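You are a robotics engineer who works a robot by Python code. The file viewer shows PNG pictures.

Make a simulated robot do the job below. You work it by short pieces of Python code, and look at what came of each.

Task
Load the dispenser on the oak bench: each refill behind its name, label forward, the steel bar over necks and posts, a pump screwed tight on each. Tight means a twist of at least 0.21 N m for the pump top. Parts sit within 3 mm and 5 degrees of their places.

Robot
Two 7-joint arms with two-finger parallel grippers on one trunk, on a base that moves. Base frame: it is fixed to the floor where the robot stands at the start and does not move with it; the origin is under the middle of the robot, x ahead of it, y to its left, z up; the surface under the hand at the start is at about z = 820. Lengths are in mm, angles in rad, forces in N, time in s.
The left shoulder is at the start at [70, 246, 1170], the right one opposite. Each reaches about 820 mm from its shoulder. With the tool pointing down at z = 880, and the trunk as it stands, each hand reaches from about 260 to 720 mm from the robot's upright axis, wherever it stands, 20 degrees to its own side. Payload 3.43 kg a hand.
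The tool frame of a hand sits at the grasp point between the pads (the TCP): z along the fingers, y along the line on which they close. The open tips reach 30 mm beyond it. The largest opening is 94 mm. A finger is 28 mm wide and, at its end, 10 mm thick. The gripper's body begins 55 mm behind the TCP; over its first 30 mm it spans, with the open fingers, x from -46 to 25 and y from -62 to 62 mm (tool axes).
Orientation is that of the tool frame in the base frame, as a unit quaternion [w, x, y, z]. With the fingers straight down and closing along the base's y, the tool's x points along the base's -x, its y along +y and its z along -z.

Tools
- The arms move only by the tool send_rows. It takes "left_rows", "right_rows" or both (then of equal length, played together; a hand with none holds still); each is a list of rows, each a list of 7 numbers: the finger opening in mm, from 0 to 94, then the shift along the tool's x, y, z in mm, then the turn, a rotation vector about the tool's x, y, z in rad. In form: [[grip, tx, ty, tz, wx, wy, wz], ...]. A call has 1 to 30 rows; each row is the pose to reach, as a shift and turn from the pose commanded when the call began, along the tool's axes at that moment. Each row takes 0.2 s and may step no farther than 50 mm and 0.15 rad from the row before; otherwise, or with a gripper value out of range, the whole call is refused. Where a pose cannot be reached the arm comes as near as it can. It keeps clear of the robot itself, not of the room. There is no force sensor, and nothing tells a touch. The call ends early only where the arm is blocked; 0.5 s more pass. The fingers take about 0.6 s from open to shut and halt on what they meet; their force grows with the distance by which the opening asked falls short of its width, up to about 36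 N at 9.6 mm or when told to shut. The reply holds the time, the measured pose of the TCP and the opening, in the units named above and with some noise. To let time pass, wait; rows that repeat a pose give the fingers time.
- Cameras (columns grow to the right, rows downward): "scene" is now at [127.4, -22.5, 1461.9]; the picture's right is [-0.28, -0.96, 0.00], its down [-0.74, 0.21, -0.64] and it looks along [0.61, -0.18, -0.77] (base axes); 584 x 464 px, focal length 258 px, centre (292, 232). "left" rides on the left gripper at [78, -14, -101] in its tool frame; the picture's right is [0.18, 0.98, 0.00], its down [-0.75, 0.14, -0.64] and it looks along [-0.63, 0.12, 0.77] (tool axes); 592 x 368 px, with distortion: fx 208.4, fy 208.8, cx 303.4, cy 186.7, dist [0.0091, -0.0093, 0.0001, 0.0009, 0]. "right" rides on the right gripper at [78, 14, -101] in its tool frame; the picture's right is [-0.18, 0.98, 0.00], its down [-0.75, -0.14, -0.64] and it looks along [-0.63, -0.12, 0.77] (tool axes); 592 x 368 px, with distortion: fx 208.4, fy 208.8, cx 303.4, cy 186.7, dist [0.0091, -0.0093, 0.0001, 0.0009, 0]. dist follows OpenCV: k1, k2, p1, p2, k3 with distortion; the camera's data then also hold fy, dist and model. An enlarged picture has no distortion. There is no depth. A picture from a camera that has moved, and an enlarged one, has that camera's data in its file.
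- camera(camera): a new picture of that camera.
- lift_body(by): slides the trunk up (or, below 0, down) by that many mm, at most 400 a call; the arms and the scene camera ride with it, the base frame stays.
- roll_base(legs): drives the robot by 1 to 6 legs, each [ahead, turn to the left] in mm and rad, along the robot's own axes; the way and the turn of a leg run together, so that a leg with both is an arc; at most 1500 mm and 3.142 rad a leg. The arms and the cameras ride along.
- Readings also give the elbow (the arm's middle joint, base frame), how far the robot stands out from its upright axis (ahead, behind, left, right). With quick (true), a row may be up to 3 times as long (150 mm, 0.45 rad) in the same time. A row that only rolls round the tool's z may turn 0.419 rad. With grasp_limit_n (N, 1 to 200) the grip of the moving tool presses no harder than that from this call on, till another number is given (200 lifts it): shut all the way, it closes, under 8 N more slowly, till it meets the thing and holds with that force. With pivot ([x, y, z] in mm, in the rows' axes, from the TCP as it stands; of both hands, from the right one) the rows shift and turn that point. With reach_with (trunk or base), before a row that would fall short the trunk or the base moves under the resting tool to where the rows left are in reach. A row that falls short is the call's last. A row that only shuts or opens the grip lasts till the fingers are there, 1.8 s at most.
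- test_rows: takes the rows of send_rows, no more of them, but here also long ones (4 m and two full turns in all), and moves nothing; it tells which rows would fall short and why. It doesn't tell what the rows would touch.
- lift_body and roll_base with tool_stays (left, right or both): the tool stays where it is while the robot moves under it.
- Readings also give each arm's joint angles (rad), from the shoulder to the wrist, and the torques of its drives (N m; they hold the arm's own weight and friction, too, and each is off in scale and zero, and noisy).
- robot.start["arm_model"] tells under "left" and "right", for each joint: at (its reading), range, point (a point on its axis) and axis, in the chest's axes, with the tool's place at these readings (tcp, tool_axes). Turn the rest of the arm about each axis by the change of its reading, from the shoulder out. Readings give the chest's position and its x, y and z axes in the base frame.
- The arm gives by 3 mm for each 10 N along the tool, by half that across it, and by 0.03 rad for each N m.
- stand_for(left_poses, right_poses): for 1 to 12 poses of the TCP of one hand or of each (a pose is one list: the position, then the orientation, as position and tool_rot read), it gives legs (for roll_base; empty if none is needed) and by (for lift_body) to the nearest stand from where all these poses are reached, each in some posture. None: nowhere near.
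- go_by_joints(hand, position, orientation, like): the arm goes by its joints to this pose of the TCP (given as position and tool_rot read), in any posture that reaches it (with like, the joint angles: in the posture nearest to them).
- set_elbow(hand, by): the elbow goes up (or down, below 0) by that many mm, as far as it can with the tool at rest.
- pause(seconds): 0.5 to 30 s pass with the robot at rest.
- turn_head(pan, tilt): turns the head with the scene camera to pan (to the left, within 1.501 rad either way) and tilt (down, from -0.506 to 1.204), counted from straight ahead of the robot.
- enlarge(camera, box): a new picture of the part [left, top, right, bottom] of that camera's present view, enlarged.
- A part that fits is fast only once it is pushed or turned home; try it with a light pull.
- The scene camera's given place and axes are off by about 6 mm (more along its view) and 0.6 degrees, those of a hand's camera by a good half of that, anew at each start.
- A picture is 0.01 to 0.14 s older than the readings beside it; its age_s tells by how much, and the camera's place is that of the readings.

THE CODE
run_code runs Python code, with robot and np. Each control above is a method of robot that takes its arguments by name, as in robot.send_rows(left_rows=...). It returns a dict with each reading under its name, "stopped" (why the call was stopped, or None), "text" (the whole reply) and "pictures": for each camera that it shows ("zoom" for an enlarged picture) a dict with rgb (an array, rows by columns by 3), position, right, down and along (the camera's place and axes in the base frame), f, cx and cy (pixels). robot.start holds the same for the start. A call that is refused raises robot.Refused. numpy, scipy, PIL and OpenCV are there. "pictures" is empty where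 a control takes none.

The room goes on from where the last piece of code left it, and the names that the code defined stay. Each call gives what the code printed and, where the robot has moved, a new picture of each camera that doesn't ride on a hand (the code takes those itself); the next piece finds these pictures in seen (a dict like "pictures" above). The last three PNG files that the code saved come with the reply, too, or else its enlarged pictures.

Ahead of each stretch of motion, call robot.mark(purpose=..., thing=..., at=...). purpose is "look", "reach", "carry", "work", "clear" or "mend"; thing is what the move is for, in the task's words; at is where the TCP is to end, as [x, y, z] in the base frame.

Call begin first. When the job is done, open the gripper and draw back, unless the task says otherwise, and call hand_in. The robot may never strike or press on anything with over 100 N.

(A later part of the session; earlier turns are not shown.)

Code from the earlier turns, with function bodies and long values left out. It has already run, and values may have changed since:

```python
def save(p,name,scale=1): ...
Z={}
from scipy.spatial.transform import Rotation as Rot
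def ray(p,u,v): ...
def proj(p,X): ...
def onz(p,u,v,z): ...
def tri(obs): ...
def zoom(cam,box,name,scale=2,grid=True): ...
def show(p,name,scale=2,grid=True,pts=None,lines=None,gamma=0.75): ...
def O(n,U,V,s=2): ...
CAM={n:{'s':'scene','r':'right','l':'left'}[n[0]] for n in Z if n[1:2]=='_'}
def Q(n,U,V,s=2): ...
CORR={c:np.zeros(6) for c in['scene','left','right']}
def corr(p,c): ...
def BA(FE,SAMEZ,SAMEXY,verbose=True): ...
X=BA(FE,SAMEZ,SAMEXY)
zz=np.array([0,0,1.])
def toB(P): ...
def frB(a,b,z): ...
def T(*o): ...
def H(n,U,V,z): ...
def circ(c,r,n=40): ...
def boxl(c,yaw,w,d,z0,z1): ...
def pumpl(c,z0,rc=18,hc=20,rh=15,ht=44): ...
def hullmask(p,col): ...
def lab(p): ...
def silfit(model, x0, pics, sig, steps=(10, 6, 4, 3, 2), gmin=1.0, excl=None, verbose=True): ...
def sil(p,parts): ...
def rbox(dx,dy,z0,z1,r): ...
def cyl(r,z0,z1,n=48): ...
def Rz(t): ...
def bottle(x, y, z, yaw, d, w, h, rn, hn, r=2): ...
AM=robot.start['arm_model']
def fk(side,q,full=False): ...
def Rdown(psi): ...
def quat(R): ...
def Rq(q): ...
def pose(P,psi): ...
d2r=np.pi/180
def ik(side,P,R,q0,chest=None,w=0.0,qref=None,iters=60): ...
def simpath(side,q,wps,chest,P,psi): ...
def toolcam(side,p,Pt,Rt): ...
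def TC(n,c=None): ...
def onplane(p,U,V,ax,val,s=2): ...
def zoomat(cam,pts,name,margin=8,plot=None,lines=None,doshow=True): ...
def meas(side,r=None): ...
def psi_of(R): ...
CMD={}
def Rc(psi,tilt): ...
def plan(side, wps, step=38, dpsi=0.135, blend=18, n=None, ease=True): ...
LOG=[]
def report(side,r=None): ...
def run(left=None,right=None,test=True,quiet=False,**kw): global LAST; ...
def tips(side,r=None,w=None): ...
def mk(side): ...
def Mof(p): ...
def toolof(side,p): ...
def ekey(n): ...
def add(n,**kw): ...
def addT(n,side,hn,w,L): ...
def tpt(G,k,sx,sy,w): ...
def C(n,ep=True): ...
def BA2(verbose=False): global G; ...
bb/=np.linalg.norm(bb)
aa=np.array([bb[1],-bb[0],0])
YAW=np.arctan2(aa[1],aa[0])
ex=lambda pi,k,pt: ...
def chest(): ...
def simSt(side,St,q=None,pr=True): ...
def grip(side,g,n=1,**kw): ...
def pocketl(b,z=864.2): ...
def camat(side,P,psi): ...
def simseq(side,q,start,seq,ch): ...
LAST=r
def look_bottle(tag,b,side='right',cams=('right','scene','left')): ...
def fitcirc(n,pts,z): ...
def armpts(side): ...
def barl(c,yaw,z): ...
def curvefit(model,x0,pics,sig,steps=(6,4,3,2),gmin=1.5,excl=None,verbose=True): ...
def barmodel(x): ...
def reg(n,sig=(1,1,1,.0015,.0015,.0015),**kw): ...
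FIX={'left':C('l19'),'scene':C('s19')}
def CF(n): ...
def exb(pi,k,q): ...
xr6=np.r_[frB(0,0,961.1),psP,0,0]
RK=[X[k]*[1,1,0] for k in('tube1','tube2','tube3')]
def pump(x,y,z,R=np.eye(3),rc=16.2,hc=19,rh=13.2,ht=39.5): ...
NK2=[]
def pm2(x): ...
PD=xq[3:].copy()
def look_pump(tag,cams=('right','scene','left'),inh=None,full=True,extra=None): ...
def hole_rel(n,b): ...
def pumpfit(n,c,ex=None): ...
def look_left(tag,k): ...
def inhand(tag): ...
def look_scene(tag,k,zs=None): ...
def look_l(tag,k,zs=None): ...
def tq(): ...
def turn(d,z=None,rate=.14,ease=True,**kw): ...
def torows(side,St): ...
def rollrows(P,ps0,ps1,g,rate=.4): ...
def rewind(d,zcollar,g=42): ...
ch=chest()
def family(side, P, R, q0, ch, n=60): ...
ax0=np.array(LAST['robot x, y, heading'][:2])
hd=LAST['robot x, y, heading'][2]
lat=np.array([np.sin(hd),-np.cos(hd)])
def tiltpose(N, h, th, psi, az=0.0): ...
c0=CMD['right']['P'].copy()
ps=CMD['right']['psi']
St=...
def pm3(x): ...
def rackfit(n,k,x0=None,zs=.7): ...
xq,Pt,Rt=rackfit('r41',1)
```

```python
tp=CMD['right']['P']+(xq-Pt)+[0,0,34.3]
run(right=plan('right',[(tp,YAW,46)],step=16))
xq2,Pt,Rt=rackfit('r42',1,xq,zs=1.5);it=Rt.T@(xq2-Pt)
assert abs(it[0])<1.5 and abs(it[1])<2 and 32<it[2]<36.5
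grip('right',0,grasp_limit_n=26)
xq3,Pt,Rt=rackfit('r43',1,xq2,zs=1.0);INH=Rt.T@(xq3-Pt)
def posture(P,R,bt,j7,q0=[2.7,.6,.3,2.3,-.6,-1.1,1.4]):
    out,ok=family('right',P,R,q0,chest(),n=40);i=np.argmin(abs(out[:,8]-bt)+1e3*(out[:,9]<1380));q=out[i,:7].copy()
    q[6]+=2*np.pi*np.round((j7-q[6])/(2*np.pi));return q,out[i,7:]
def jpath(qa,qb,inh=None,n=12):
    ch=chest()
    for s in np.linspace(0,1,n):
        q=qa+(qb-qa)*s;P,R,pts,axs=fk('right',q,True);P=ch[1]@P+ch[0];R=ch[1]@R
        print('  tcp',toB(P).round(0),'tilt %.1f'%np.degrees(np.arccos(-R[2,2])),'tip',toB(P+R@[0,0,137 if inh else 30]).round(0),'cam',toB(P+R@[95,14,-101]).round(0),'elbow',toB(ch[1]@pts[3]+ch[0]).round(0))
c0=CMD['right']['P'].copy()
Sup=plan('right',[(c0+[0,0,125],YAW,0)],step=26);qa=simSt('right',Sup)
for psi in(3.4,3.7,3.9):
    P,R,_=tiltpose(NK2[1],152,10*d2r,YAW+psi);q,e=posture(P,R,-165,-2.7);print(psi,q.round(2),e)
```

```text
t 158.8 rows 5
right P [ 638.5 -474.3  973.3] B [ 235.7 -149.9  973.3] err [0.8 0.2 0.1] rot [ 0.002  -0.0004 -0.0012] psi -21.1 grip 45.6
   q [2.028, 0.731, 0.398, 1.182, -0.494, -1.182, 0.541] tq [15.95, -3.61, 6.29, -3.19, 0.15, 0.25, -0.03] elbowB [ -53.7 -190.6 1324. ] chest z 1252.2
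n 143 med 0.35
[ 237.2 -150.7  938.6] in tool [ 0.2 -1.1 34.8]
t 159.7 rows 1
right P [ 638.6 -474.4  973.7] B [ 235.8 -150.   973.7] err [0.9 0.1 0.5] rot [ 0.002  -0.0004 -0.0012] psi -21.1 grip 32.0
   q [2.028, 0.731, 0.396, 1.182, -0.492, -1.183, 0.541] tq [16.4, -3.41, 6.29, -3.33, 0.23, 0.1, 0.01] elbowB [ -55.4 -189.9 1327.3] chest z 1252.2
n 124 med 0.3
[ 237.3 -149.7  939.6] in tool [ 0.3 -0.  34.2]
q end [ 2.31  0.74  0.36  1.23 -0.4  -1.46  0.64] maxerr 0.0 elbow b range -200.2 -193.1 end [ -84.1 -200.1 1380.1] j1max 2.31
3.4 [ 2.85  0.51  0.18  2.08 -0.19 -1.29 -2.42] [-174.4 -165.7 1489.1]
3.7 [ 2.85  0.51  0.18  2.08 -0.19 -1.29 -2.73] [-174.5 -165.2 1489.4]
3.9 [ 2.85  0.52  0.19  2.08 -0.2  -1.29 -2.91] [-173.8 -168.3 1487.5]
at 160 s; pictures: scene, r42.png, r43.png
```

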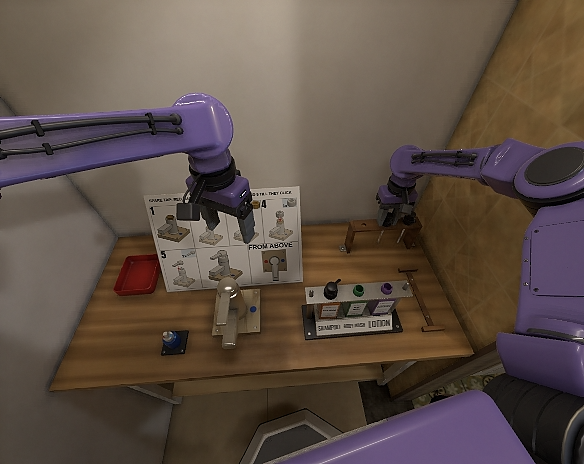

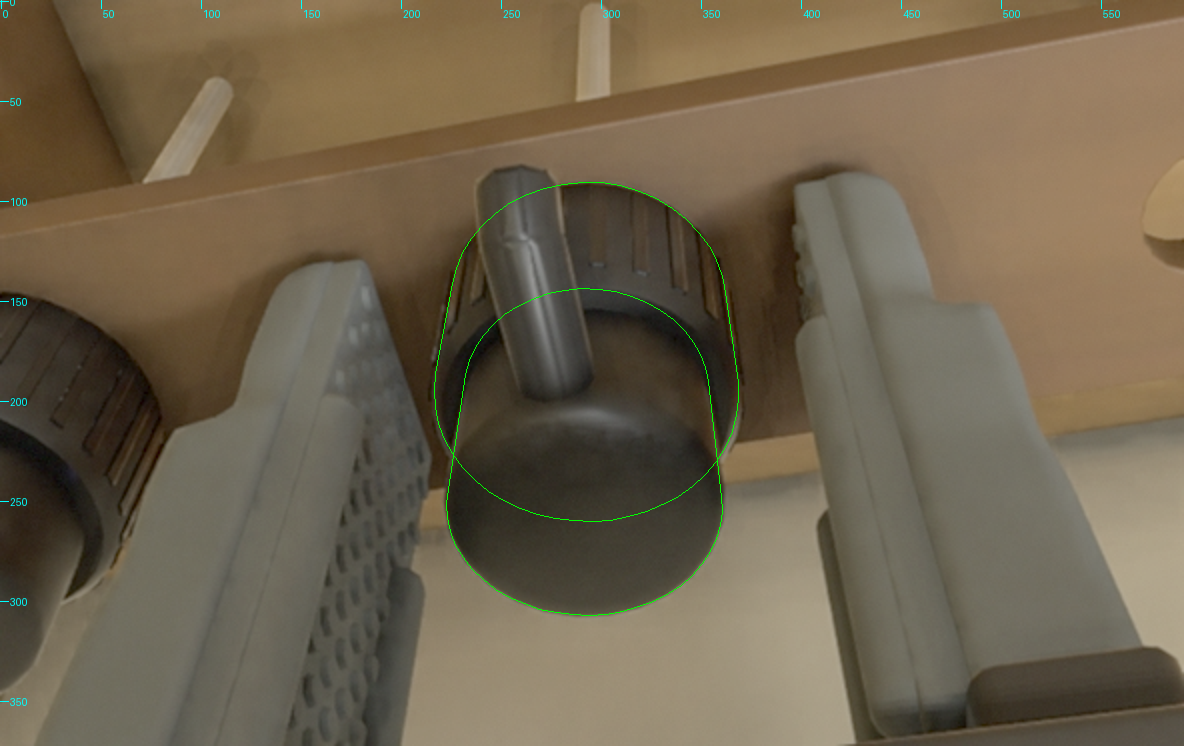

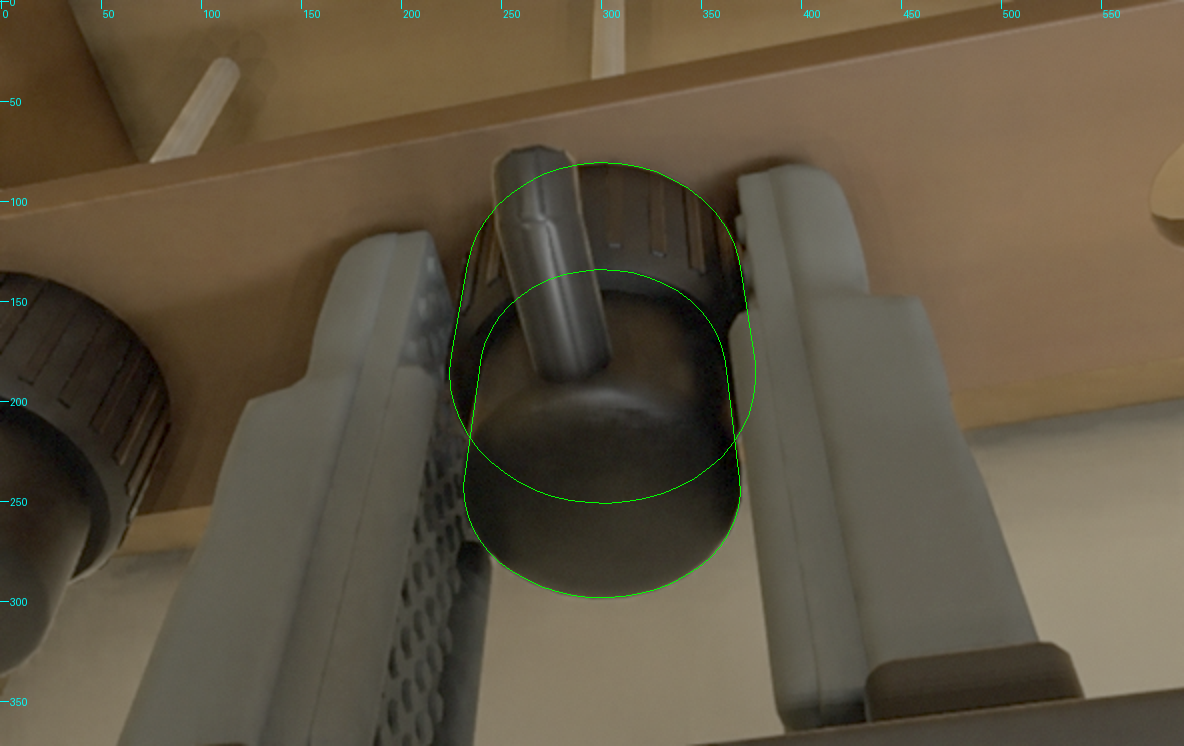

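```python
def torows(side,St):
    c=CMD[side];R0=Rc(c['psi'],c['tilt']);rows=[]
    for s in St:
        if abs(s[5:]).max()<1e-9 and abs(c['tilt']).max()<1e-9: rv=[0.,0.,float(-(s[3]-c['psi']))]
        else:
            assert abs(s[3]-c['psi'])<3;rv=[float(v) for v in Rot.from_matrix(R0.T@Rc(s[3],s[5:])).as_rotvec()]
        rows.append([float(np.clip(s[4],0,94))]+[float(v) for v in np.round(R0.T@(s[:3]-c['P']),4)]+rv)
    return rows
robot.mark(purpose='carry',thing='pump for the body wash',at=[float(NK2[1][0]),float(NK2[1][1]),1004])
Sup=plan('right',[(c0+[0,0,115],YAW,0),(c0+[0,0,160]-15*aa,YAW,0)],step=30,blend=5);simSt('right',Sup)
run(right=Sup)
OFF=-0.9*aa-1.2*bb
psE=YAW+3.85
P,R,tl=tiltpose(NK2[1]+OFF,156,10*d2r,psE);qb,e=posture(P,R,-182,-2.7);print(qb.round(2),e)
jpath(np.array(LAST['right_joint angles']),qb,inh=True)
```

```text
q end [ 2.43  0.76  0.33  1.3  -0.38 -1.53  0.69] maxerr 0.0 elbow b range -208.6 -193.2 end [-102.2 -208.6 1397.9] j1max 2.43
t 161.8 rows 8
right P [ 626.7 -468.8 1133.8] B [ 222.7 -149.  1133.8] err [3.  0.3 0.6] rot [ 0.002  -0.0004 -0.0012] psi -21.1 grip 32.0
   q [2.419, 0.761, 0.347, 1.286, -0.377, -1.539, 0.7] tq [14.26, -6.5, 7.9, -3.95, 0.24, 0.1, -0.08] elbowB [-102.4 -207.5 1395.3] chest z 1252.0
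[ 2.85  0.59  0.23  2.08 -0.25 -1.35 -2.79] [-172.  -185.5 1477.2]
  tcp [ 222. -149. 1133.] tilt 0.3 tip [ 221. -149.  996.] cam [ 127. -135. 1234.] elbow [-101. -208. 1396.]
  tcp [ 210. -128. 1136.] tilt 1.1 tip [ 209. -126.  999.] cam [ 118. -149. 1237.] elbow [-105. -206. 1404.]
  tcp [ 198. -108. 1138.] tilt 1.9 tip [ 194. -105. 1001.] cam [ 119. -162. 1239.] elbow [-110. -204. 1413.]
  tcp [ 183.  -89. 1139.] tilt 2.7 tip [ 178.  -85. 1002.] cam [ 129. -169. 1240.] elbow [-115. -202. 1421.]
  tcp [ 167.  -72. 1140.] tilt 3.5 tip [ 160.  -68. 1003.] cam [ 145. -168. 1239.] elbow [-121. -199. 1428.]
  tcp [ 150.  -57. 1140.] tilt 4.2 tip [ 141.  -52. 1004.] cam [ 162. -156. 1237.] elbow [-127. -197. 1436.]
  tcp [ 132.  -44. 1140.] tilt 5.1 tip [ 121.  -39. 1004.] cam [ 178. -135. 1235.] elbow [-134. -195. 1444.]
  tcp [ 112.  -32. 1140.] tilt 5.9 tip [  99.  -27. 1003.] cam [ 188. -104. 1231.] elbow [-141. -193. 1451.]
  tcp [  92.  -21. 1138.] tilt 6.9 tip [  76.  -18. 1002.] cam [ 189.  -67. 1228.] elbow [-148. -191. 1458.]
  tcp [  71.  -13. 1137.] tilt 7.8 tip [  52.  -10. 1001.] cam [ 179.  -26. 1224.] elbow [-156. -189. 1465.]
  tcp [  49.   -6. 1134.] tilt 8.9 tip [ 28.  -5. 999.] cam [ 157.   14. 1220.] elbow [-164. -187. 1471.]
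  tcp [  26.   -1. 1132.] tilt 10.0 tip [  3.  -1. 996.] cam [ 124.   50. 1217.] elbow [-172. -186. 1477.]
at 162 s; pictures: scene
```

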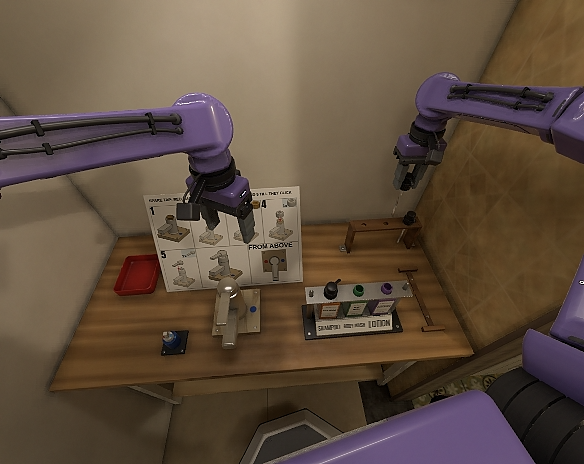

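```python
def gojoints(P,psi,tl,like):
    global LAST
    r=robot.go_by_joints(hand='right',position=[float(v) for v in P],orientation=quat(Rc(psi,tl)),like=[float(v) for v in like]);LAST=r;LOG.append(r)
    CMD['right']=dict(P=np.array(P,float),psi=psi,g=CMD['right']['g'],tilt=np.array(tl,float))
    print('t',r['time_s'],'stopped',r['stopped'],'like',np.round(like,2));report('right')
    if r['stopped']: raise RuntimeError(r['text'])
gojoints(P,psE,tl,qb)
def look_pump(tag,cams=('right','scene','left'),full=True,extra=None):
    P,R=meas('right');c=P+R@INH;parts=pump(*c,R=R@np.diag([-1,1,-1]),rc=PD[0],rh=PD[1],ht=PD[2])
    for cam in cams:
        n=cam[0]+tag;pts=np.concatenate(parts if full else parts[:2])
        if extra is not None: pts=np.r_[pts,extra]
        zoomat(cam,pts,n,margin=10,doshow=False);p=C(n) if cam=='right' else CF(n)
        show(p,n,lines=sil(p,parts)+[circ(k,9.35) for k in NK2[1:]],gamma=.65)
    return c
c=look_pump('44',extra=circ(NK2[1],15))
```

```text
t 163.9 stopped stopped (right hand): the arm was blocked; the commanded pose is now the measured one like [ 2.85  0.59  0.23  2.08 -0.25 -1.35 -2.79]
right P [ 592.2 -386.7 1122.9] B [ 161.   -84.8 1122.9] err [  95.6 -126.5   -8.5] rot [-0.1545  0.0068 -2.5345] psi 54.2 grip 32.0
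   q [2.585, 0.906, 0.407, 1.7, -0.616, -1.447, -0.332] tq [13.04, -5.35, 9.56, -2.5, 0.14, 0.23, -0.1] elbowB [-136.7 -242.7 1394.3] chest z 1249.6
Traceback (most recent call last):
  File "code82", line 8, in <module>
    gojoints(P,psE,tl,qb)
    ~~~~~~~~^^^^^^^^^^^^^
  File "code82", line 7, in gojoints
    if r['stopped']: raise RuntimeError(r['text'])
                     ^^^^^^^^^^^^^^^^^^^^^^^^^^^^^
RuntimeError: time_s: 163.9
left_position: [629.4, -9.7, 1179.2]
left_tool_rot: [0.0, 0.422, 0.907, 0.001]
left_grip_width: 72.1
left_joint angles: [2.344, 0.157, 0.96, 1.506, -0.293, -1.536, 0.721]
left_joint torques: [15.34, 4.57, 5.03, -6.05, 0.16, 0.07, 0.08]
left_elbow: [473.8, 282.1, 1442.0]
right_position: [592.2, -386.7, 1122.9]
right_tool_rot: [0.028, -0.455, 0.89, -0.008]
right_grip_width: 32.0
right_joint angles: [2.585, 0.906, 0.407, 1.7, -0.616, -1.447, -0.332]
right_joint torques: [13.04, -5.35, 9.56, -2.5, 0.14, 0.23, -0.1]
right_elbow: [257.7, -427.3, 1394.3]
trunk travel left (down, up): [-830.0, 10.0]
robot x, y, heading: [144.7, 63.3, -0.164]
stands out: [566.0, 272.0, 341.0, 543.0]
chest position: [145.5, 63.8, 1249.6]
chest axes: [[0.9863, -0.165, -0.0003], [0.165, 0.9863, -0.0006], [0.0004, 0.0005, 1.0]]
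head pan, tilt: [-0.283, 0.876]
stopped (right hand): the arm was blocked; the commanded pose is now the measured one
at 164 s; pictures: scene
```

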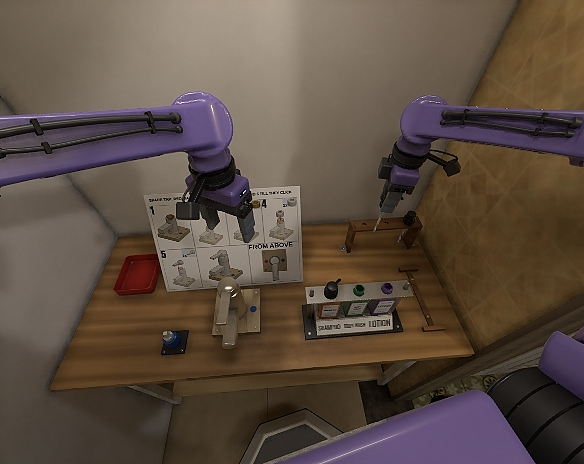

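```python
P,R=meas('right')
def decomp(R,psi_near):
    z=-R[:,2];ax=np.cross(zz,z);s=np.linalg.norm(ax);rv=ax/s*np.arcsin(s) if s>1e-9 else np.zeros(3)
    psi=psi_of(Rot.from_rotvec(-rv).as_matrix()@R);psi+=2*np.pi*np.round((psi_near-psi)/(2*np.pi));return psi,rv[:2]
psi,tl=decomp(R,1.0);print(np.degrees(psi),np.degrees(tl))
zoomat('right',np.concatenate(pump(*(P+R@INH))),'r44',margin=20,doshow=False);Pt,Rt=toolof('right',Z['r44']);print(Pt,P,decomp(Rt,1.0))
CMD['right']=dict(P=(P+Pt)/2,psi=psi,g=0.,tilt=tl)
parts=pump(*(Pt+Rt@INH),R=Rt@np.diag([-1,1,-1]),rc=PD[0],rh=PD[1],ht=PD[2]);show(C('r44'),'r44',lines=sil(C('r44'),parts),gamma=.65)
qa=np.array(LOG[-2]['right_joint angles']);qn=np.array(LAST['right_joint angles'])
Pg,Rg,_=tiltpose(NK2[1]+OFF,156,10*d2r,psE);out,ok=family('right',Pg,Rg,[2.7,.6,.3,2.3,-.6,-1.1,1.4],chest(),n=40)
for o in out[::5]:
    g=o[:7].copy();g[6]+=2*np.pi*np.round((-2.5-g[6])/(2*np.pi));d=g-qa;s=(qn-qa)[:6]@d[:6]/(d[:6]@d[:6]);print(g.round(2),o[7:].round(0),'s %.2f'%s,(qn-qa-s*d).round(2))
out,ok=family('right',P,R,qn,chest(),n=24)
print([(int(o[7]),int(o[8]),int(o[9]),float(round(o[0],2))) for o in out[::3]])
zoom('scene',[380,120,584,400],'s44')
```

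```text
54.15550280585309 [ 0.64438629 -3.27467483]
[ 591.37211705 -387.08531574 1123.0896086 ] [ 592.2 -386.7 1122.9] (np.float64(0.9492847461232305), array([ 0.01253637, -0.05705923]))
[ 1.91  1.2   1.41  2.08 -0.5  -2.14 -2.02] [-124. -280. 1289.] s 0.13 [ 0.23  0.09 -0.08  0.31 -0.22  0.17 -0.67]
[ 2.15  1.17  1.14  2.08 -0.5  -2.02 -2.11] [-130. -278. 1315.] s 0.22 [ 0.22  0.06 -0.11  0.24 -0.21  0.2  -0.42]
[ 2.39  1.11  0.87  2.08 -0.5  -1.88 -2.23] [-136. -272. 1346.] s 0.35 [ 0.18  0.02 -0.12  0.14 -0.2   0.21 -0.02]
[ 2.59  1.    0.62  2.08 -0.47 -1.73 -2.36] [-145. -259. 1384.] s 0.49 [ 0.08  0.03 -0.08  0.02 -0.19  0.19  0.48]
[ 2.75  0.84  0.42  2.08 -0.4  -1.55 -2.54] [-157. -234. 1427.] s 0.54 [-0.01  0.1   0.02 -0.01 -0.23  0.1   0.71]
[ 2.84  0.64  0.26  2.08 -0.28 -1.39 -2.74] [-171. -194. 1468.] s 0.42 [-0.01  0.2   0.1   0.08 -0.28  0.03  0.42]
[ 2.89  0.42  0.13  2.08 -0.1  -1.26 -2.97] [-184. -146. 1500.] s 0.26 [ 0.04  0.23  0.12  0.21 -0.31  0.02 -0.07]
[ 2.91  0.21  0.03  2.08  0.11 -1.19 -3.2 ] [-195.  -92. 1518.] s 0.14 [ 0.1   0.22  0.1   0.3  -0.31  0.04 -0.49]
[ 2.9   0.01 -0.06  2.08  0.36 -1.17 -3.42] [-204.  -36. 1524.] s 0.06 [ 0.14  0.19  0.08  0.37 -0.28  0.07 -0.79]
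[ 2.88 -0.2  -0.16  2.08  0.62 -1.21 -3.62] [-210.   20. 1517.] s 0.01 [ 0.16  0.15  0.06  0.41 -0.25  0.09 -0.99]
[ 2.83 -0.4  -0.27  2.08  0.88 -1.29 -3.78] [-214.   74. 1498.] s -0.02 [ 0.17  0.12  0.05  0.43 -0.21  0.1  -1.12]
[ 2.76 -0.6  -0.4   2.08  1.13 -1.43 -3.9 ] [-215.  123. 1467.] s -0.04 [ 0.18  0.09  0.03  0.44 -0.18  0.1  -1.21]
[ 2.63 -0.78 -0.57  2.08  1.36 -1.59 -3.96] [-213.  162. 1428.] s -0.05 [ 0.18  0.07  0.02  0.45 -0.15  0.09 -1.26]
[ 2.47 -0.92 -0.77  2.08  1.57 -1.76 -3.98] [-209.  188. 1387.] s -0.05 [ 0.17  0.05 -0.    0.46 -0.13  0.08 -1.28]
[ 2.27 -1.01 -1.01  2.08  1.74 -1.92 -3.97] [-204.  204. 1350.] s -0.06 [ 0.16  0.05 -0.02  0.46 -0.12  0.07 -1.29]
[ 2.05 -1.06 -1.25  2.08  1.9  -2.07 -3.93] [-199.  213. 1317.] s -0.06 [ 0.14  0.04 -0.03  0.46 -0.11  0.06 -1.29]
[(-120, -280, 1259, 1.62), (-122, -281, 1273, 1.77), (-124, -280, 1287, 1.91), (-126, -279, 1301, 2.05), (-128, -276, 1317, 2.19), (-130, -271, 1336, 2.32), (-132, -264, 1356, 2.44), (-134, -253, 1379, 2.53), (-136, -237, 1402, 2.61), (-137, -217, 1425, 2.65), (-138, -194, 1445, 2.68), (-138, -169, 1461, 2.69), (-138, -142, 1474, 2.69), (-136, -114, 1482, 2.69), (-135, -87, 1487, 2.67), (-133, -59, 1488, 2.64)]
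at 164 s; pictures: r44.png, s44.png
```

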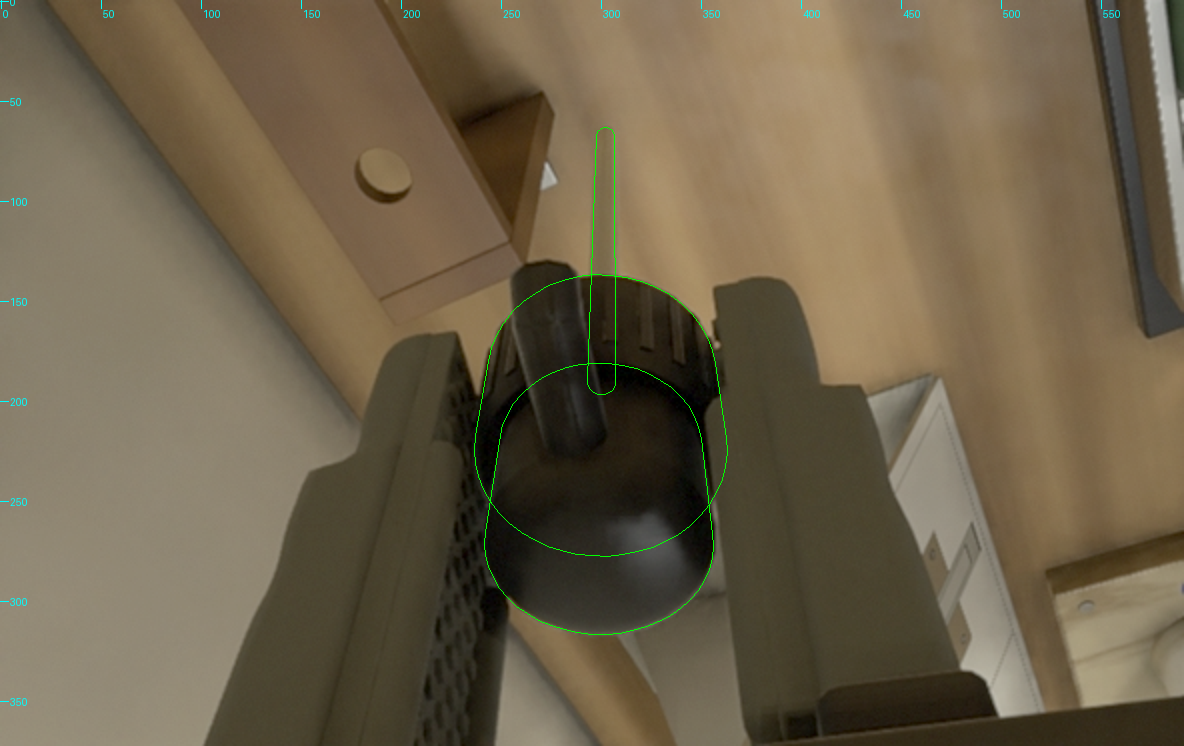

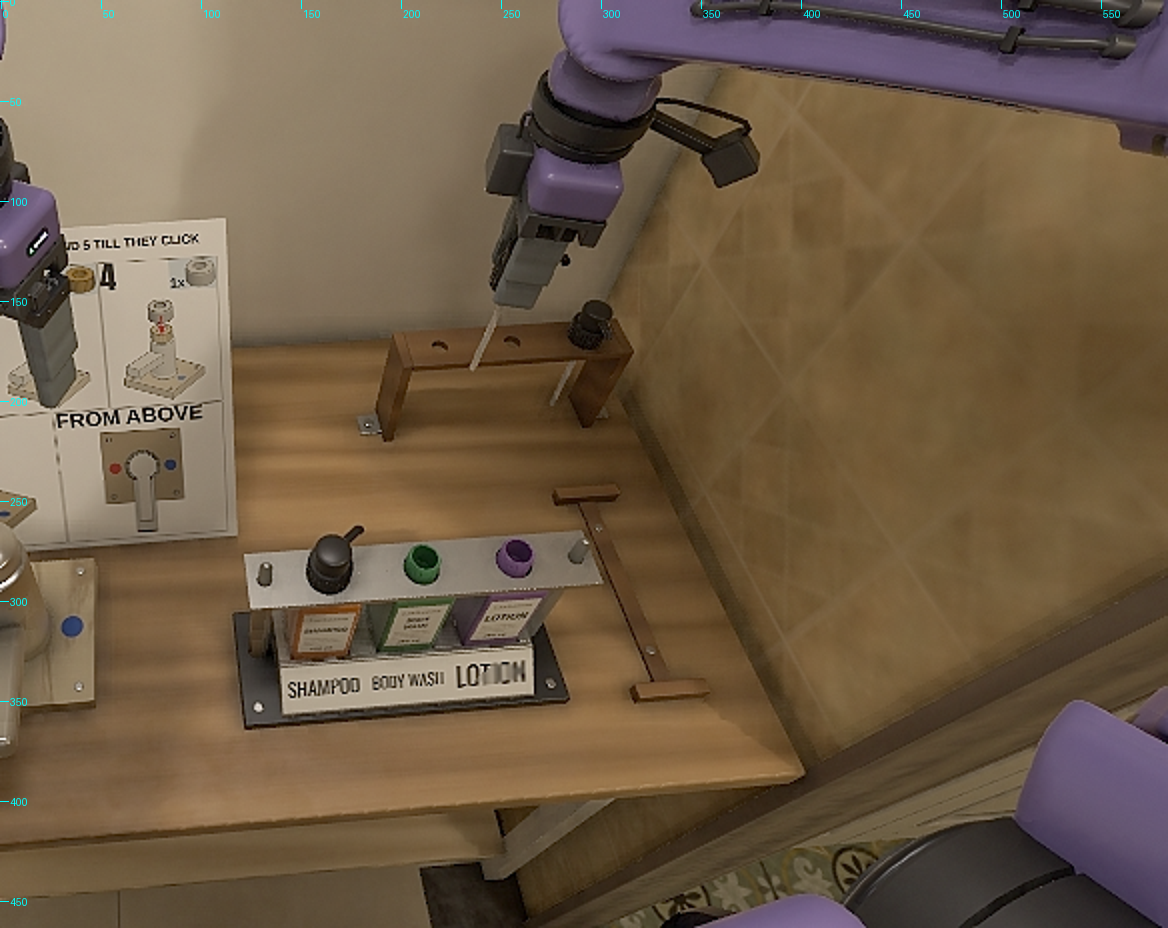

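```python
Z['s44']['position'];CAM['s44']='scene'
print('casing on wall plane b=-314:',[ (lambda o,d:toB(o+d*((-314-toB(o)[1])/(d@bb))))(*ray(CF('s44'),U/2-.5,V/2-.5)) for U,V in[(820,765),(1168,570),(1168,632),(850,800)]])
for U,V in[(1040,630),(1150,595),(1184,700),(1000,220),(1060,150)]: print('r27 floor',H('r27',U,V,0)[1])
for U,V in[(40,600),(150,640)]: print('r34 floor',H('r34',U,V,0)[1])
def clear(pts):
    m=1e9
    for A,B_,r0,r1 in[(pts[1],pts[3],65,76),(pts[3],pts[5],76,50)]:
        for s in np.linspace(0,1,12):
            p=toB(A+(B_-A)*s);da=max(-165-p[0],0);db=max(p[1]+312,0);m=min(m,np.hypot(da,db)-(r0+(r1-r0)*s))
    return m
def simclr(q,start,seq,ch,pr=True):
    P,psi=start;worst=1e9
    for name,P1,psi1 in seq:
        P1=np.array(P1,float);n=int(max(np.linalg.norm(P1-P)/35,abs(psi1-psi)/.15,1))+1;out=[]
        for s in np.linspace(0,1,n+1)[1:]:
            q,e,er=ik('right',P+(P1-P)*s,Rdown(psi+(psi1-psi)*s),q,ch,iters=16)
            pts=fk('right',q,True)[2]@ch[1].T+ch[0];out.append(np.r_[max(e,er*200),clear(pts),toB(pts[3])])
        out=np.array(out);P,psi=P1,psi1
        if pr: print('  %-6s'%name,q.round(2),'err %.0f'%out[:,0].max(),'elbow',out[-1,2:].round(0),'clear %.0f'%out[:,1].min())
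    return q
ch0=chest();fw=ch0[1][:,0]
for back in(150,200,240):
  ch=(ch0[0]-back*fw,ch0[1])
  for b in(0,-70):
    print('back',back,'pocket',b)
    q,_,_=ik('right',frB(0,b,1130),Rdown(YAW+1),[2.5,.4,.1,1.6,-.1,-1.3,-.3],ch)
    simclr(q,(frB(0,b,1130),YAW+1),[('wind',frB(0,b,1130),YAW+3),('in',frB(0,b,1005),YAW+4.1),('screw',frB(0,b,1000),YAW-2.4),('lift',frB(0,b,1042),YAW-2.4),('rew',frB(0,b,1042),YAW+4.1),('dn',frB(0,b,1000),YAW+4.1)],ch)
```

```text
casing on wall plane b=-314: [array([-125. , -314. ,  824.2]), array([-121.8, -314. , 1147.5]), array([-144.9, -314. , 1125.8]), array([-153.6, -314. ,  837.3])]
r27 floor [-1162.8    29.1     0. ]
r27 floor [-1175.5  -120.2     0. ]
r27 floor [-1406.   -116.1     0. ]
r27 floor [-560.  -104.3    0. ]
r27 floor [-519.1 -181.3    0. ]
r34 floor [-1182.     12.7     0. ]
r34 floor [-1164.9  -117.6     0. ]
back 150 pocket 0
  wind   [ 2.42  0.69  0.63  1.69 -0.53 -1.48 -1.78] err 0 elbow [-243. -213. 1411.] clear 50
  in     [ 2.    0.81  0.85  1.7  -0.92 -1.37 -2.78] err 0 elbow [-208. -231. 1323.] clear 16
  screw  [ 2.35 -0.13 -0.13  1.7   0.5  -0.79  2.58] err 0 elbow [-233.   -3. 1431.] clear 17
  lift   [ 2.46 -0.1  -0.1   1.71  0.45 -0.89  2.66] err 0 elbow [-251.  -14. 1454.] clear 232
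  rew    [ 1.93  0.89  1.07  1.71 -0.91 -1.58 -2.69] err 0 elbow [-214. -247. 1307.] clear 6
  dn     [ 1.83  0.88  1.08  1.7  -1.01 -1.5  -2.71] err 0 elbow [-208. -244. 1288.] clear 4
back 150 pocket -70
  wind   [ 2.5   0.86  0.55  1.72 -0.59 -1.55 -1.85] err 0 elbow [-267. -259. 1396.] clear 32
  in     [ 2.04  1.    0.83  1.73 -0.96 -1.42 -2.89] err 0 elbow [-239. -276. 1310.] clear 2
  screw  [ 2.37  0.02 -0.2   1.73  0.39 -0.76  2.48] err 0 elbow [-226.  -50. 1437.] clear 2
  lift   [ 2.47  0.01 -0.21  1.75  0.41 -0.86  2.52] err 0 elbow [-247.  -50. 1459.] clear 188
  rew    [ 2.02  1.05  0.96  1.75 -0.92 -1.59 -2.82] err 0 elbow [-247. -285. 1307.] clear 2
  dn     [ 1.87  1.06  1.03  1.73 -1.02 -1.52 -2.84] err 0 elbow [-241. -284. 1284.] clear -2
back 200 pocket 0
  wind   [ 2.28  0.58  0.69  1.44 -0.47 -1.53 -1.86] err 0 elbow [-265. -191. 1397.] clear 81
  in     [ 1.87  0.71  0.98  1.45 -0.87 -1.44 -2.86] err 0 elbow [-236. -213. 1303.] clear 46
  screw  [ 2.23 -0.11 -0.14  1.45  0.5  -0.93  2.68] err 0 elbow [-260.  -15. 1402.] clear 46
  lift   [ 2.32 -0.11 -0.14  1.47  0.5  -1.02  2.71] err 0 elbow [-275.  -18. 1424.] clear 232
  rew    [ 1.83  0.77  1.15  1.47 -0.87 -1.62 -2.78] err 0 elbow [-241. -225. 1296.] clear 40
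  dn     [ 1.7   0.77  1.22  1.45 -0.98 -1.57 -2.79] err 0 elbow [-237. -224. 1269.] clear 38
back 200 pocket -70
  wind   [ 2.35  0.73  0.61  1.48 -0.5  -1.55 -1.96] err 0 elbow [-285. -232. 1393.] clear 58
  in     [ 1.88  0.89  0.98  1.49 -0.91 -1.48 -2.96] err 0 elbow [-260. -257. 1296.] clear 28
  screw  [ 2.26  0.08 -0.14  1.49  0.32 -0.89  2.63] err 0 elbow [-254.  -70. 1410.] clear 28
  lift   [ 2.35  0.07 -0.15  1.51  0.34 -0.99  2.66] err 0 elbow [-270.  -71. 1432.] clear 174
  rew    [ 1.83  0.94  1.16  1.51 -0.9  -1.66 -2.88] err 0 elbow [-266. -266. 1288.] clear 26
  dn     [ 1.67  0.94  1.26  1.49 -1.01 -1.61 -2.89] err 0 elbow [-263. -266. 1260.] clear 24
back 240 pocket 0
  wind   [ 2.17  0.48  0.72  1.2  -0.4  -1.59 -1.93] err 0 elbow [-284. -168. 1381.] clear 111
  in     [ 1.76  0.61  1.08  1.21 -0.84 -1.52 -2.94] err 0 elbow [-261. -192. 1284.] clear 78
  screw  [ 2.11 -0.08 -0.13  1.21  0.48 -1.06  2.77] err 0 elbow [-281.  -29. 1372.] clear 77
  lift   [ 2.19 -0.11 -0.17  1.23  0.56 -1.15  2.77] err 0 elbow [-294.  -23. 1393.] clear 228
  rew    [ 1.76  0.65  1.2   1.23 -0.84 -1.66 -2.87] err 0 elbow [-264. -200. 1287.] clear 74
  dn     [ 1.62  0.65  1.31  1.21 -0.96 -1.64 -2.87] err 0 elbow [-262. -200. 1254.] clear 72
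back 240 pocket -70
  wind   [ 2.23  0.62  0.66  1.26 -0.44 -1.59 -2.02] err 0 elbow [-300. -209. 1381.] clear 80
  in     [ 1.72  0.79  1.17  1.27 -0.91 -1.58 -2.98] err 4 elbow [-280. -239. 1271.] clear 51
  screw  [ 2.15  0.18 -0.01  1.26  0.16 -1.03  2.8 ] err 0 elbow [-275. -100. 1380.] clear 50
  lift   [ 2.23  0.11 -0.09  1.28  0.31 -1.11  2.75] err 0 elbow [-288.  -85. 1404.] clear 161
  rew    [ 1.71  0.82  1.29  1.28 -0.9  -1.72 -2.93] err 0 elbow [-284. -245. 1273.] clear 48
  dn     [ 1.55  0.82  1.43  1.26 -1.02 -1.7  -2.94] err 0 elbow [-282. -244. 1241.] clear 48
at 164 s; pictures: none, as the robot has not moved
```

```python
for cam in ['scene','right','left']:
    r=robot.camera(camera=cam);p=r['pictures'][cam];show(p,'now_'+cam,grid=False)
print(X)
print({k:{kk:np.round(vv,4) for kk,vv in v.items() if kk in('position','right','down','along')} for k,v in FIX.items()})
print(CORR)
```

```text
{'screwL': array([ 471.41049209, -118.60873548,  831.05016385]), 'screwR': array([ 383.97192282, -346.58564843,  831.02421356]), 'tipL': array([ 514.25945505, -140.56217361,  985.03963258]), 'tipR': array([ 430.403992  , -359.04695999,  985.02916963]), 'shL': array([ 514.29075295, -140.56652737,  954.91034513]), 'shR': array([ 430.3166486 , -359.07420882,  954.90953806]), 'p1BL': array([ 527.96577304, -169.92846994,  864.21351981]), 'p1BR': array([ 510.53953134, -214.82537232,  864.24108529]), 'p1FR': array([ 467.0734574 , -198.91213062,  864.19032117]), 'p1FL': array([ 484.47024091, -153.36944018,  864.14291306]), 'p2BL': array([ 502.63162834, -235.26037276,  864.17695411]), 'p2BR': array([ 485.15854802, -280.51607446,  864.22748048]), 'p2FR': array([ 441.96449525, -264.3055875 ,  864.17762663]), 'p2FL': array([ 459.43107039, -218.99662295,  864.17677911]), 'p3BL':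 array([ 477.71079082, -300.85107895,  864.17586113]), 'p3BR': array([ 460.52468894, -345.89399632,  864.20835998]), 'p3FR': array([ 416.88081985, -329.7672702 ,  864.21759642]), 'p3FL': array([ 434.31465994, -284.38116395,  864.17286794]), 'neckP': array([ 548.9798814 , -416.20627144,  965.81091966]), 'neckG': array([ 611.06599912, -268.81881526,  965.789963  ]), 'barF': array([ 535.52245213, -509.72449199,  838.17303211]), 'bar1': array([ 491.54288102, -493.04745829,  838.17053423]), 'bar2': array([ 425.88914503, -467.58732255,  838.1809434 ]), 'bar3': array([ 360.63347446, -442.75863539,  838.19173763]), 'barN': array([ 316.88076837, -425.96608027,  838.19445634]), 'tube1': array([ 662.99726006, -408.97192134,  834.42593324]), 'tube2': array([ 638.3063585 , -474.13549633,  834.43357835]), 'tube3': array([ 612.77755609, -539.86864881,  834.43232706]), 'cs1': array([595.63325666, 247.30074508, 827.6242303 ]), 'cs2': array([579.11647025, 204.17917852, 827.60452275]), 'ts1': array([584.96025763, 105.75898324, 839.3757977 ]), 'ts2': array([547.40634497,   8.52882004, 839.36837798]), 'ts3': array([644.67264422, -29.2371231 , 839.36793278]), 'blue': array([598.17242293,  -4.79654905, 839.55509072]), 'rackscrew': array([ 681.93132207, -360.15307261,  822.86335489]), 'labTL': array([729.52453702, 326.87416295, 933.45615382]), 'labBL': array([729.54948217, 326.92297397, 863.65053534]), 'labBR': array([741.15176638, 290.64382656, 863.69241859])}
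{'left': {'position': array([ 567.9836,   38.7636, 1281.623 ]), 'right': array([0.633 , 0.7741, 0.0017]), 'down': array([ 0.5958, -0.4886,  0.6374]), 'along': array([ 0.4943, -0.4025, -0.7705])}, 'scene': {'position': array([ 271.8602,   19.7525, 1543.487 ]), 'right': array([-0.429 , -0.9032, -0.0103]), 'down': array([-0.6887,  0.3345, -0.6433]), 'along': array([ 0.5846, -0.2689, -0.7655])}}
{'scene': array([-2.08523855, -4.31307143,  1.74592579,  0.00442397, -0.01077358,  0.00297161]), 'left': array([-1.08760182,  2.06023688, -0.47841529,  0.00821987,  0.00007183, -0.0021853 ]), 'right': array([ 1.67321486,  0.4322269 ,  1.50706544, -0.00164985, -0.00171298, -0.00361209])}
at 164 s; pictures: now_scene.png, now_right.png, now_left.png
```

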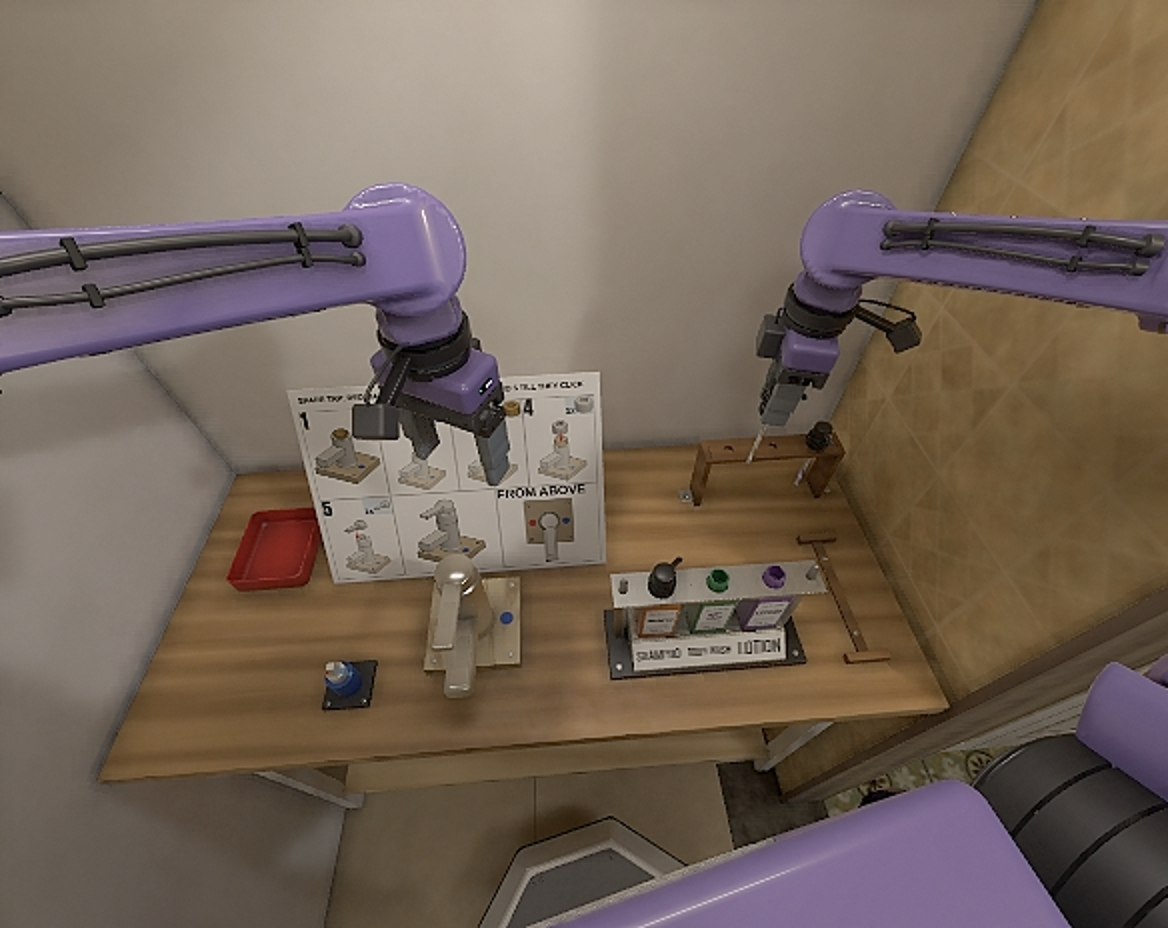

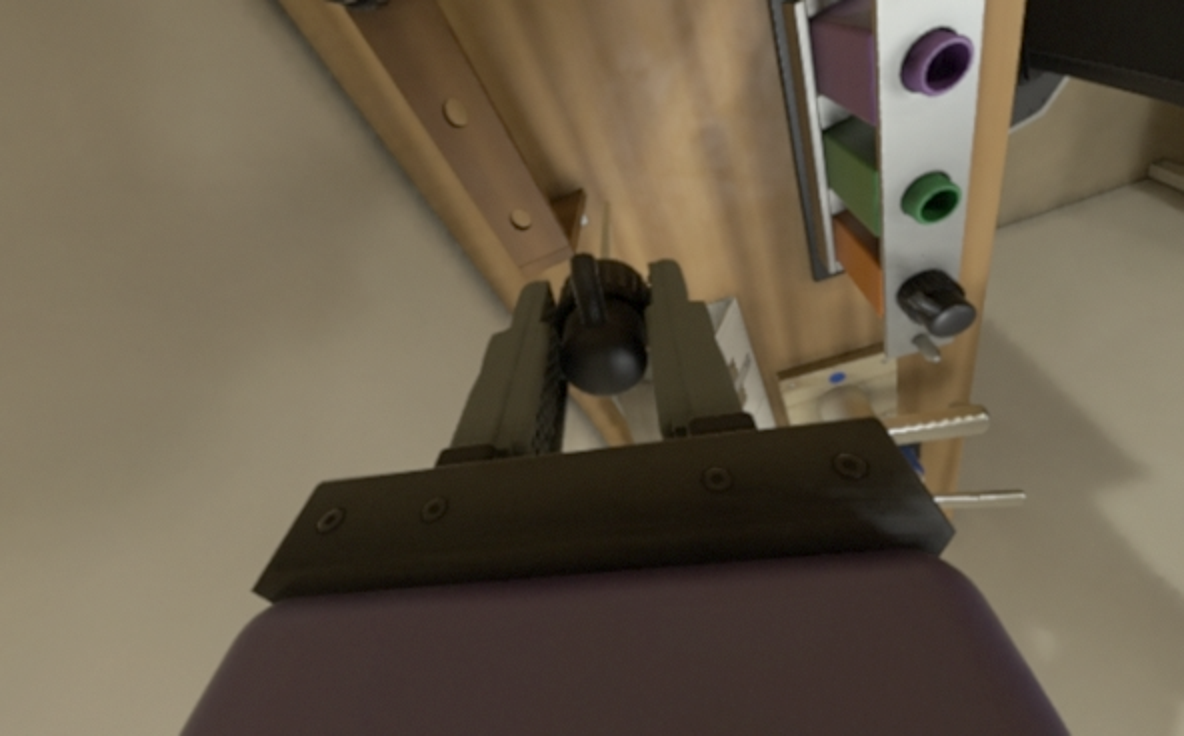

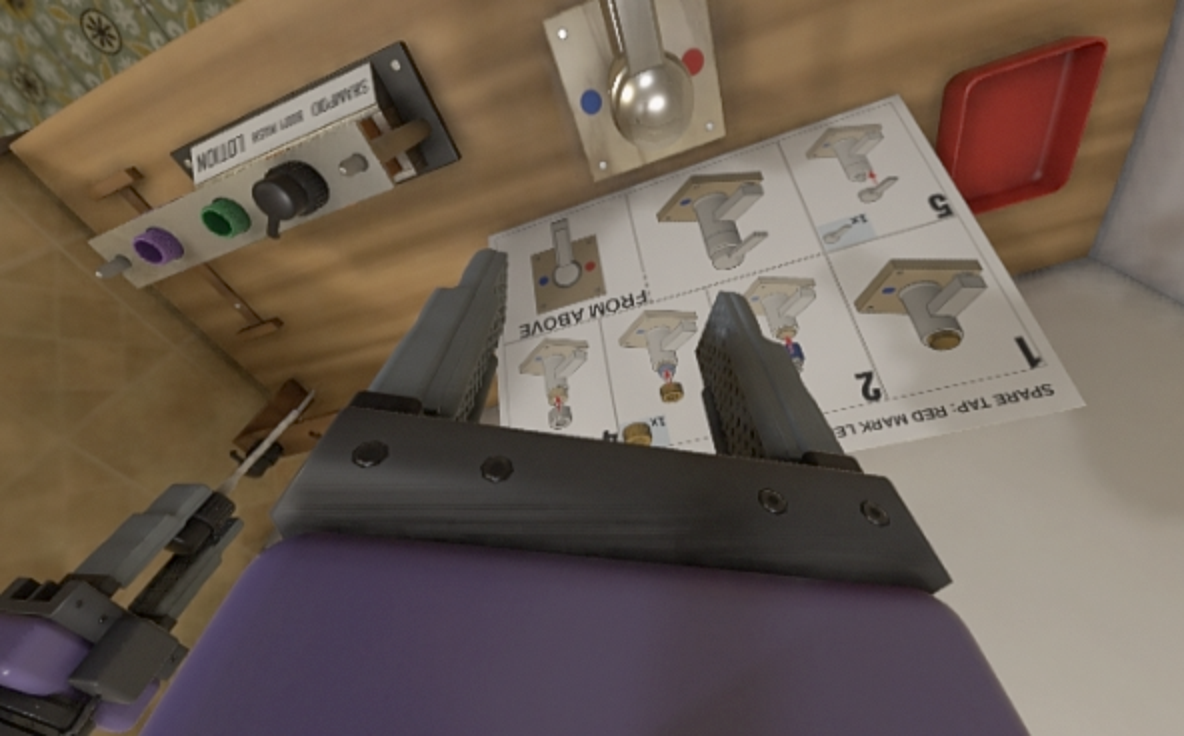

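```python
P,R=meas('right')
robot.mark(purpose='mend',thing='right elbow off the door frame, pump in hand',at=[float(v) for v in P])
r=robot.set_elbow(hand='right',by=80);LAST=r;LOG.append(r)
print(r['stopped'],r['text'][:300]);report('right')
```

```text
None time_s: 165.4
left_position: [629.5, -10.5, 1178.7]
left_tool_rot: [0.0, 0.422, 0.907, 0.001]
left_grip_width: 72.1
left_joint angles: [2.344, 0.157, 0.96, 1.506, -0.293, -1.538, 0.721]
left_joint torques: [15.55, 4.85, 4.96, -5.79, 0.12, 0.07, 0.09]
left_elbow: [473.8, 282.1, 1442.0]
right_position
right P [ 592.3 -386.7 1123.2] B [ 161.1  -84.7 1123.2] err [0.5 0.2 0.2] rot [ 0. -0.  0.] psi 54.2 grip 32.0
   q [2.697, 0.456, -0.019, 1.7, -0.157, -1.108, -0.778] tq [12.83, -4.64, 4.79, -4.71, 0.19, 0.2, -0.06] elbowB [-139.2 -148.6 1470.3] chest z 1250.3
at 165 s; pictures: scene
```

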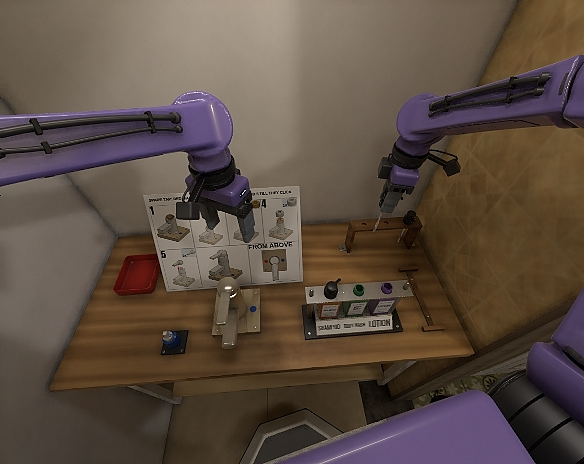

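```python
ch=chest();q0=np.array(LAST['right_joint angles']);hd=LAST['robot x, y, heading'][2]
back=240.;dv=-back*np.array([np.cos(hd),np.sin(hd),0])
ps0=CMD['right']['psi'];print('ps0-YAW',ps0-YAW)
Ppre=NK2[1]*[1,1,0]-dv+[0,0,1146];print('pre',toB(Ppre))
q=simclr(q0,(CMD['right']['P'],ps0),[('pre',Ppre,ps0)],ch)
ch2=(ch[0]+dv,ch[1]);N=NK2[1]*[1,1,0]
def strokes(N,ps):
    S=[('down',N+[0,0,1004],ps),('cw',N+[0,0,1002],YAW-2.4)]
    for i in range(2): S+=[('up',N+[0,0,1042],YAW-2.2),('rew',N+[0,0,1042],YAW+3.7),('dn',N+[0,0,1002],YAW+3.88),('cw',N+[0,0,999],YAW-2.4)]
    S+=[('up',N+[0,0,1036],YAW-2.2),('rew',N+[0,0,1036],YAW+.9),('dn',N+[0,0,997],YAW+1.1),('cw',N+[0,0,996],YAW-2.2)]
    return S
q=simclr(q,(Ppre+dv,ps0),strokes(N,ps0),ch2)
St=plan('right',[(Ppre,ps0,0,[0,0])],step=35);print(len(St));t=robot.test_rows(right_rows=torows('right',St));print(t['text'][:300])
```

```text
ps0-YAW 1.312097284100031
pre [ 235.3   48.6 1146. ]
  pre    [ 2.34  0.18  0.23  1.18  0.1  -1.43 -0.56] err 0 elbow [ -71.  -53. 1429.] clear 110
  down   [ 2.1   0.17  0.2   1.2  -0.03 -1.09 -0.66] err 0 elbow [-271.  -91. 1370.] clear 169
  cw     [ 2.1  -0.13 -0.2   1.2   0.59 -1.09  2.72] err 0 elbow [-284.  -17. 1370.] clear 174
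  up     [ 2.19 -0.09 -0.14  1.22  0.51 -1.15  2.6 ] err 0 elbow [-293.  -30. 1393.] clear 225
  rew    [ 1.86  0.6   1.03  1.22 -0.75 -1.56 -2.53] err 0 elbow [-265. -192. 1307.] clear 80
  dn     [ 1.76  0.6   1.07  1.2  -0.83 -1.51 -2.72] err 0 elbow [-261. -190. 1283.] clear 79
  cw     [ 2.1  -0.09 -0.14  1.2   0.5  -1.07  2.77] err 0 elbow [-281.  -28. 1370.] clear 79
  up     [ 2.19 -0.07 -0.11  1.22  0.46 -1.15  2.62] err 0 elbow [-292.  -36. 1394.] clear 221
  rew    [ 1.84  0.61  1.06  1.22 -0.76 -1.58 -2.52] err 0 elbow [-265. -193. 1304.] clear 79
  dn     [ 1.74  0.6   1.1   1.2  -0.85 -1.52 -2.71] err 0 elbow [-261. -192. 1280.] clear 78
  cw     [ 2.1  -0.08 -0.13  1.2   0.48 -1.07  2.78] err 0 elbow [-281.  -30. 1370.] clear 78
  up     [ 2.18 -0.06 -0.1   1.22  0.45 -1.14  2.62] err 0 elbow [-290.  -37. 1391.] clear 220
  rew    [ 2.09  0.37  0.5   1.22 -0.36 -1.27 -0.01] err 0 elbow [-271. -141. 1365.] clear 125
  dn     [ 2.    0.38  0.53  1.2  -0.44 -1.21 -0.2 ] err 0 elbow [-262. -142. 1341.] clear 120
  cw     [ 2.1  -0.06 -0.1   1.2   0.42 -1.06  2.6 ] err 0 elbow [-279.  -36. 1370.] clear 124
7
every row is in reach
at 165 s; pictures: scene
```

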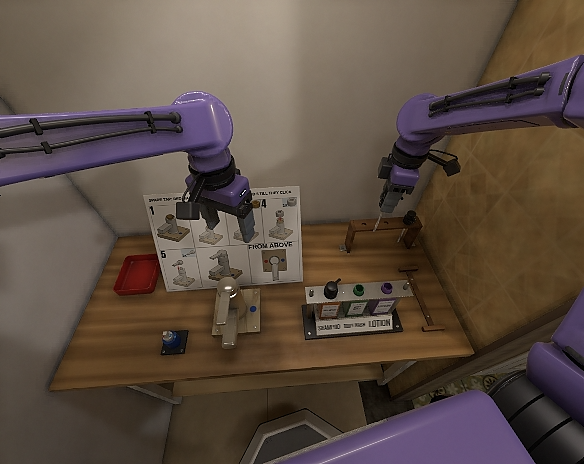

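```python
robot.mark(purpose='carry',thing='pump to the body wash refill',at=[float(v) for v in NK2[1]*[1,1,0]+[0,0,1146]])
run(right=St)
def roll(legs):
    global LAST
    b0=np.array(LAST['robot x, y, heading'],float)
    r=robot.roll_base(legs=legs);LAST=r;LOG.append(r);b1=np.array(r['robot x, y, heading'],float)
    print('stopped',r['stopped'],'base',b0,'->',b1,'B',toB([b1[0],b1[1],0]))
    for s in('left','right'):
        P,R=meas(s);psi,tl=decomp(R,CMD[s]['psi']+b1[2]-b0[2])
        Pn=Rz(b1[2]-b0[2])@(CMD[s]['P']-[b0[0],b0[1],0])+[b1[0],b1[1],0]
        CMD[s]['P']=Pn;CMD[s]['psi']+=b1[2]-b0[2];report(s)
    return r
r=roll([[-240,0]])
```

```text
t 167.6 rows 7
right P [ 708.5 -288.1 1146.9] B [ 234.2   49.  1146.9] err [-0.9  0.7  0.9] rot [ 0.     -0.0045 -0.    ] psi 54.2 grip 32.0
   q [2.356, 0.18, 0.223, 1.197, 0.099, -1.415, -0.559] tq [16.61, -0.86, 3.1, -5.68, 0.2, 0.08, -0.1] elbowB [ -68.5  -52.9 1429.7] chest z 1250.3
stopped None base [144.7    63.3    -0.164] -> [-94.8   101.8    -0.168] B [-655.5  124.8    0. ]
left P [ 388.1   27.8 1178.9] B [-178.2  228.9 1178.9] err [-0.9  1.2 -1.1] rot [ 0.0001 -0.0045 -0.0014] psi -50.3 grip 72.1
   q [2.344, 0.157, 0.96, 1.506, -0.293, -1.538, 0.721] tq [15.49, 4.03, 4.73, -5.59, 0.03, 0.18, 0.11] elbowB [-425.5  445.1 1441.7] chest z 1249.6
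right P [ 466.4 -250.3 1148.7] B [  -5.3   -2.6 1148.7] err [-2.1  2.3  2.7] rot [ 0.0018 -0.0036 -0.0005] psi 53.9 grip 32.0
   q [2.353, 0.18, 0.223, 1.19, 0.103, -1.422, -0.559] tq [17.12, -1.23, 2.84, -5.21, 0.1, 0.28, -0.09] elbowB [-309.5 -101.9 1431.7] chest z 1249.6
at 170 s; pictures: scene
```

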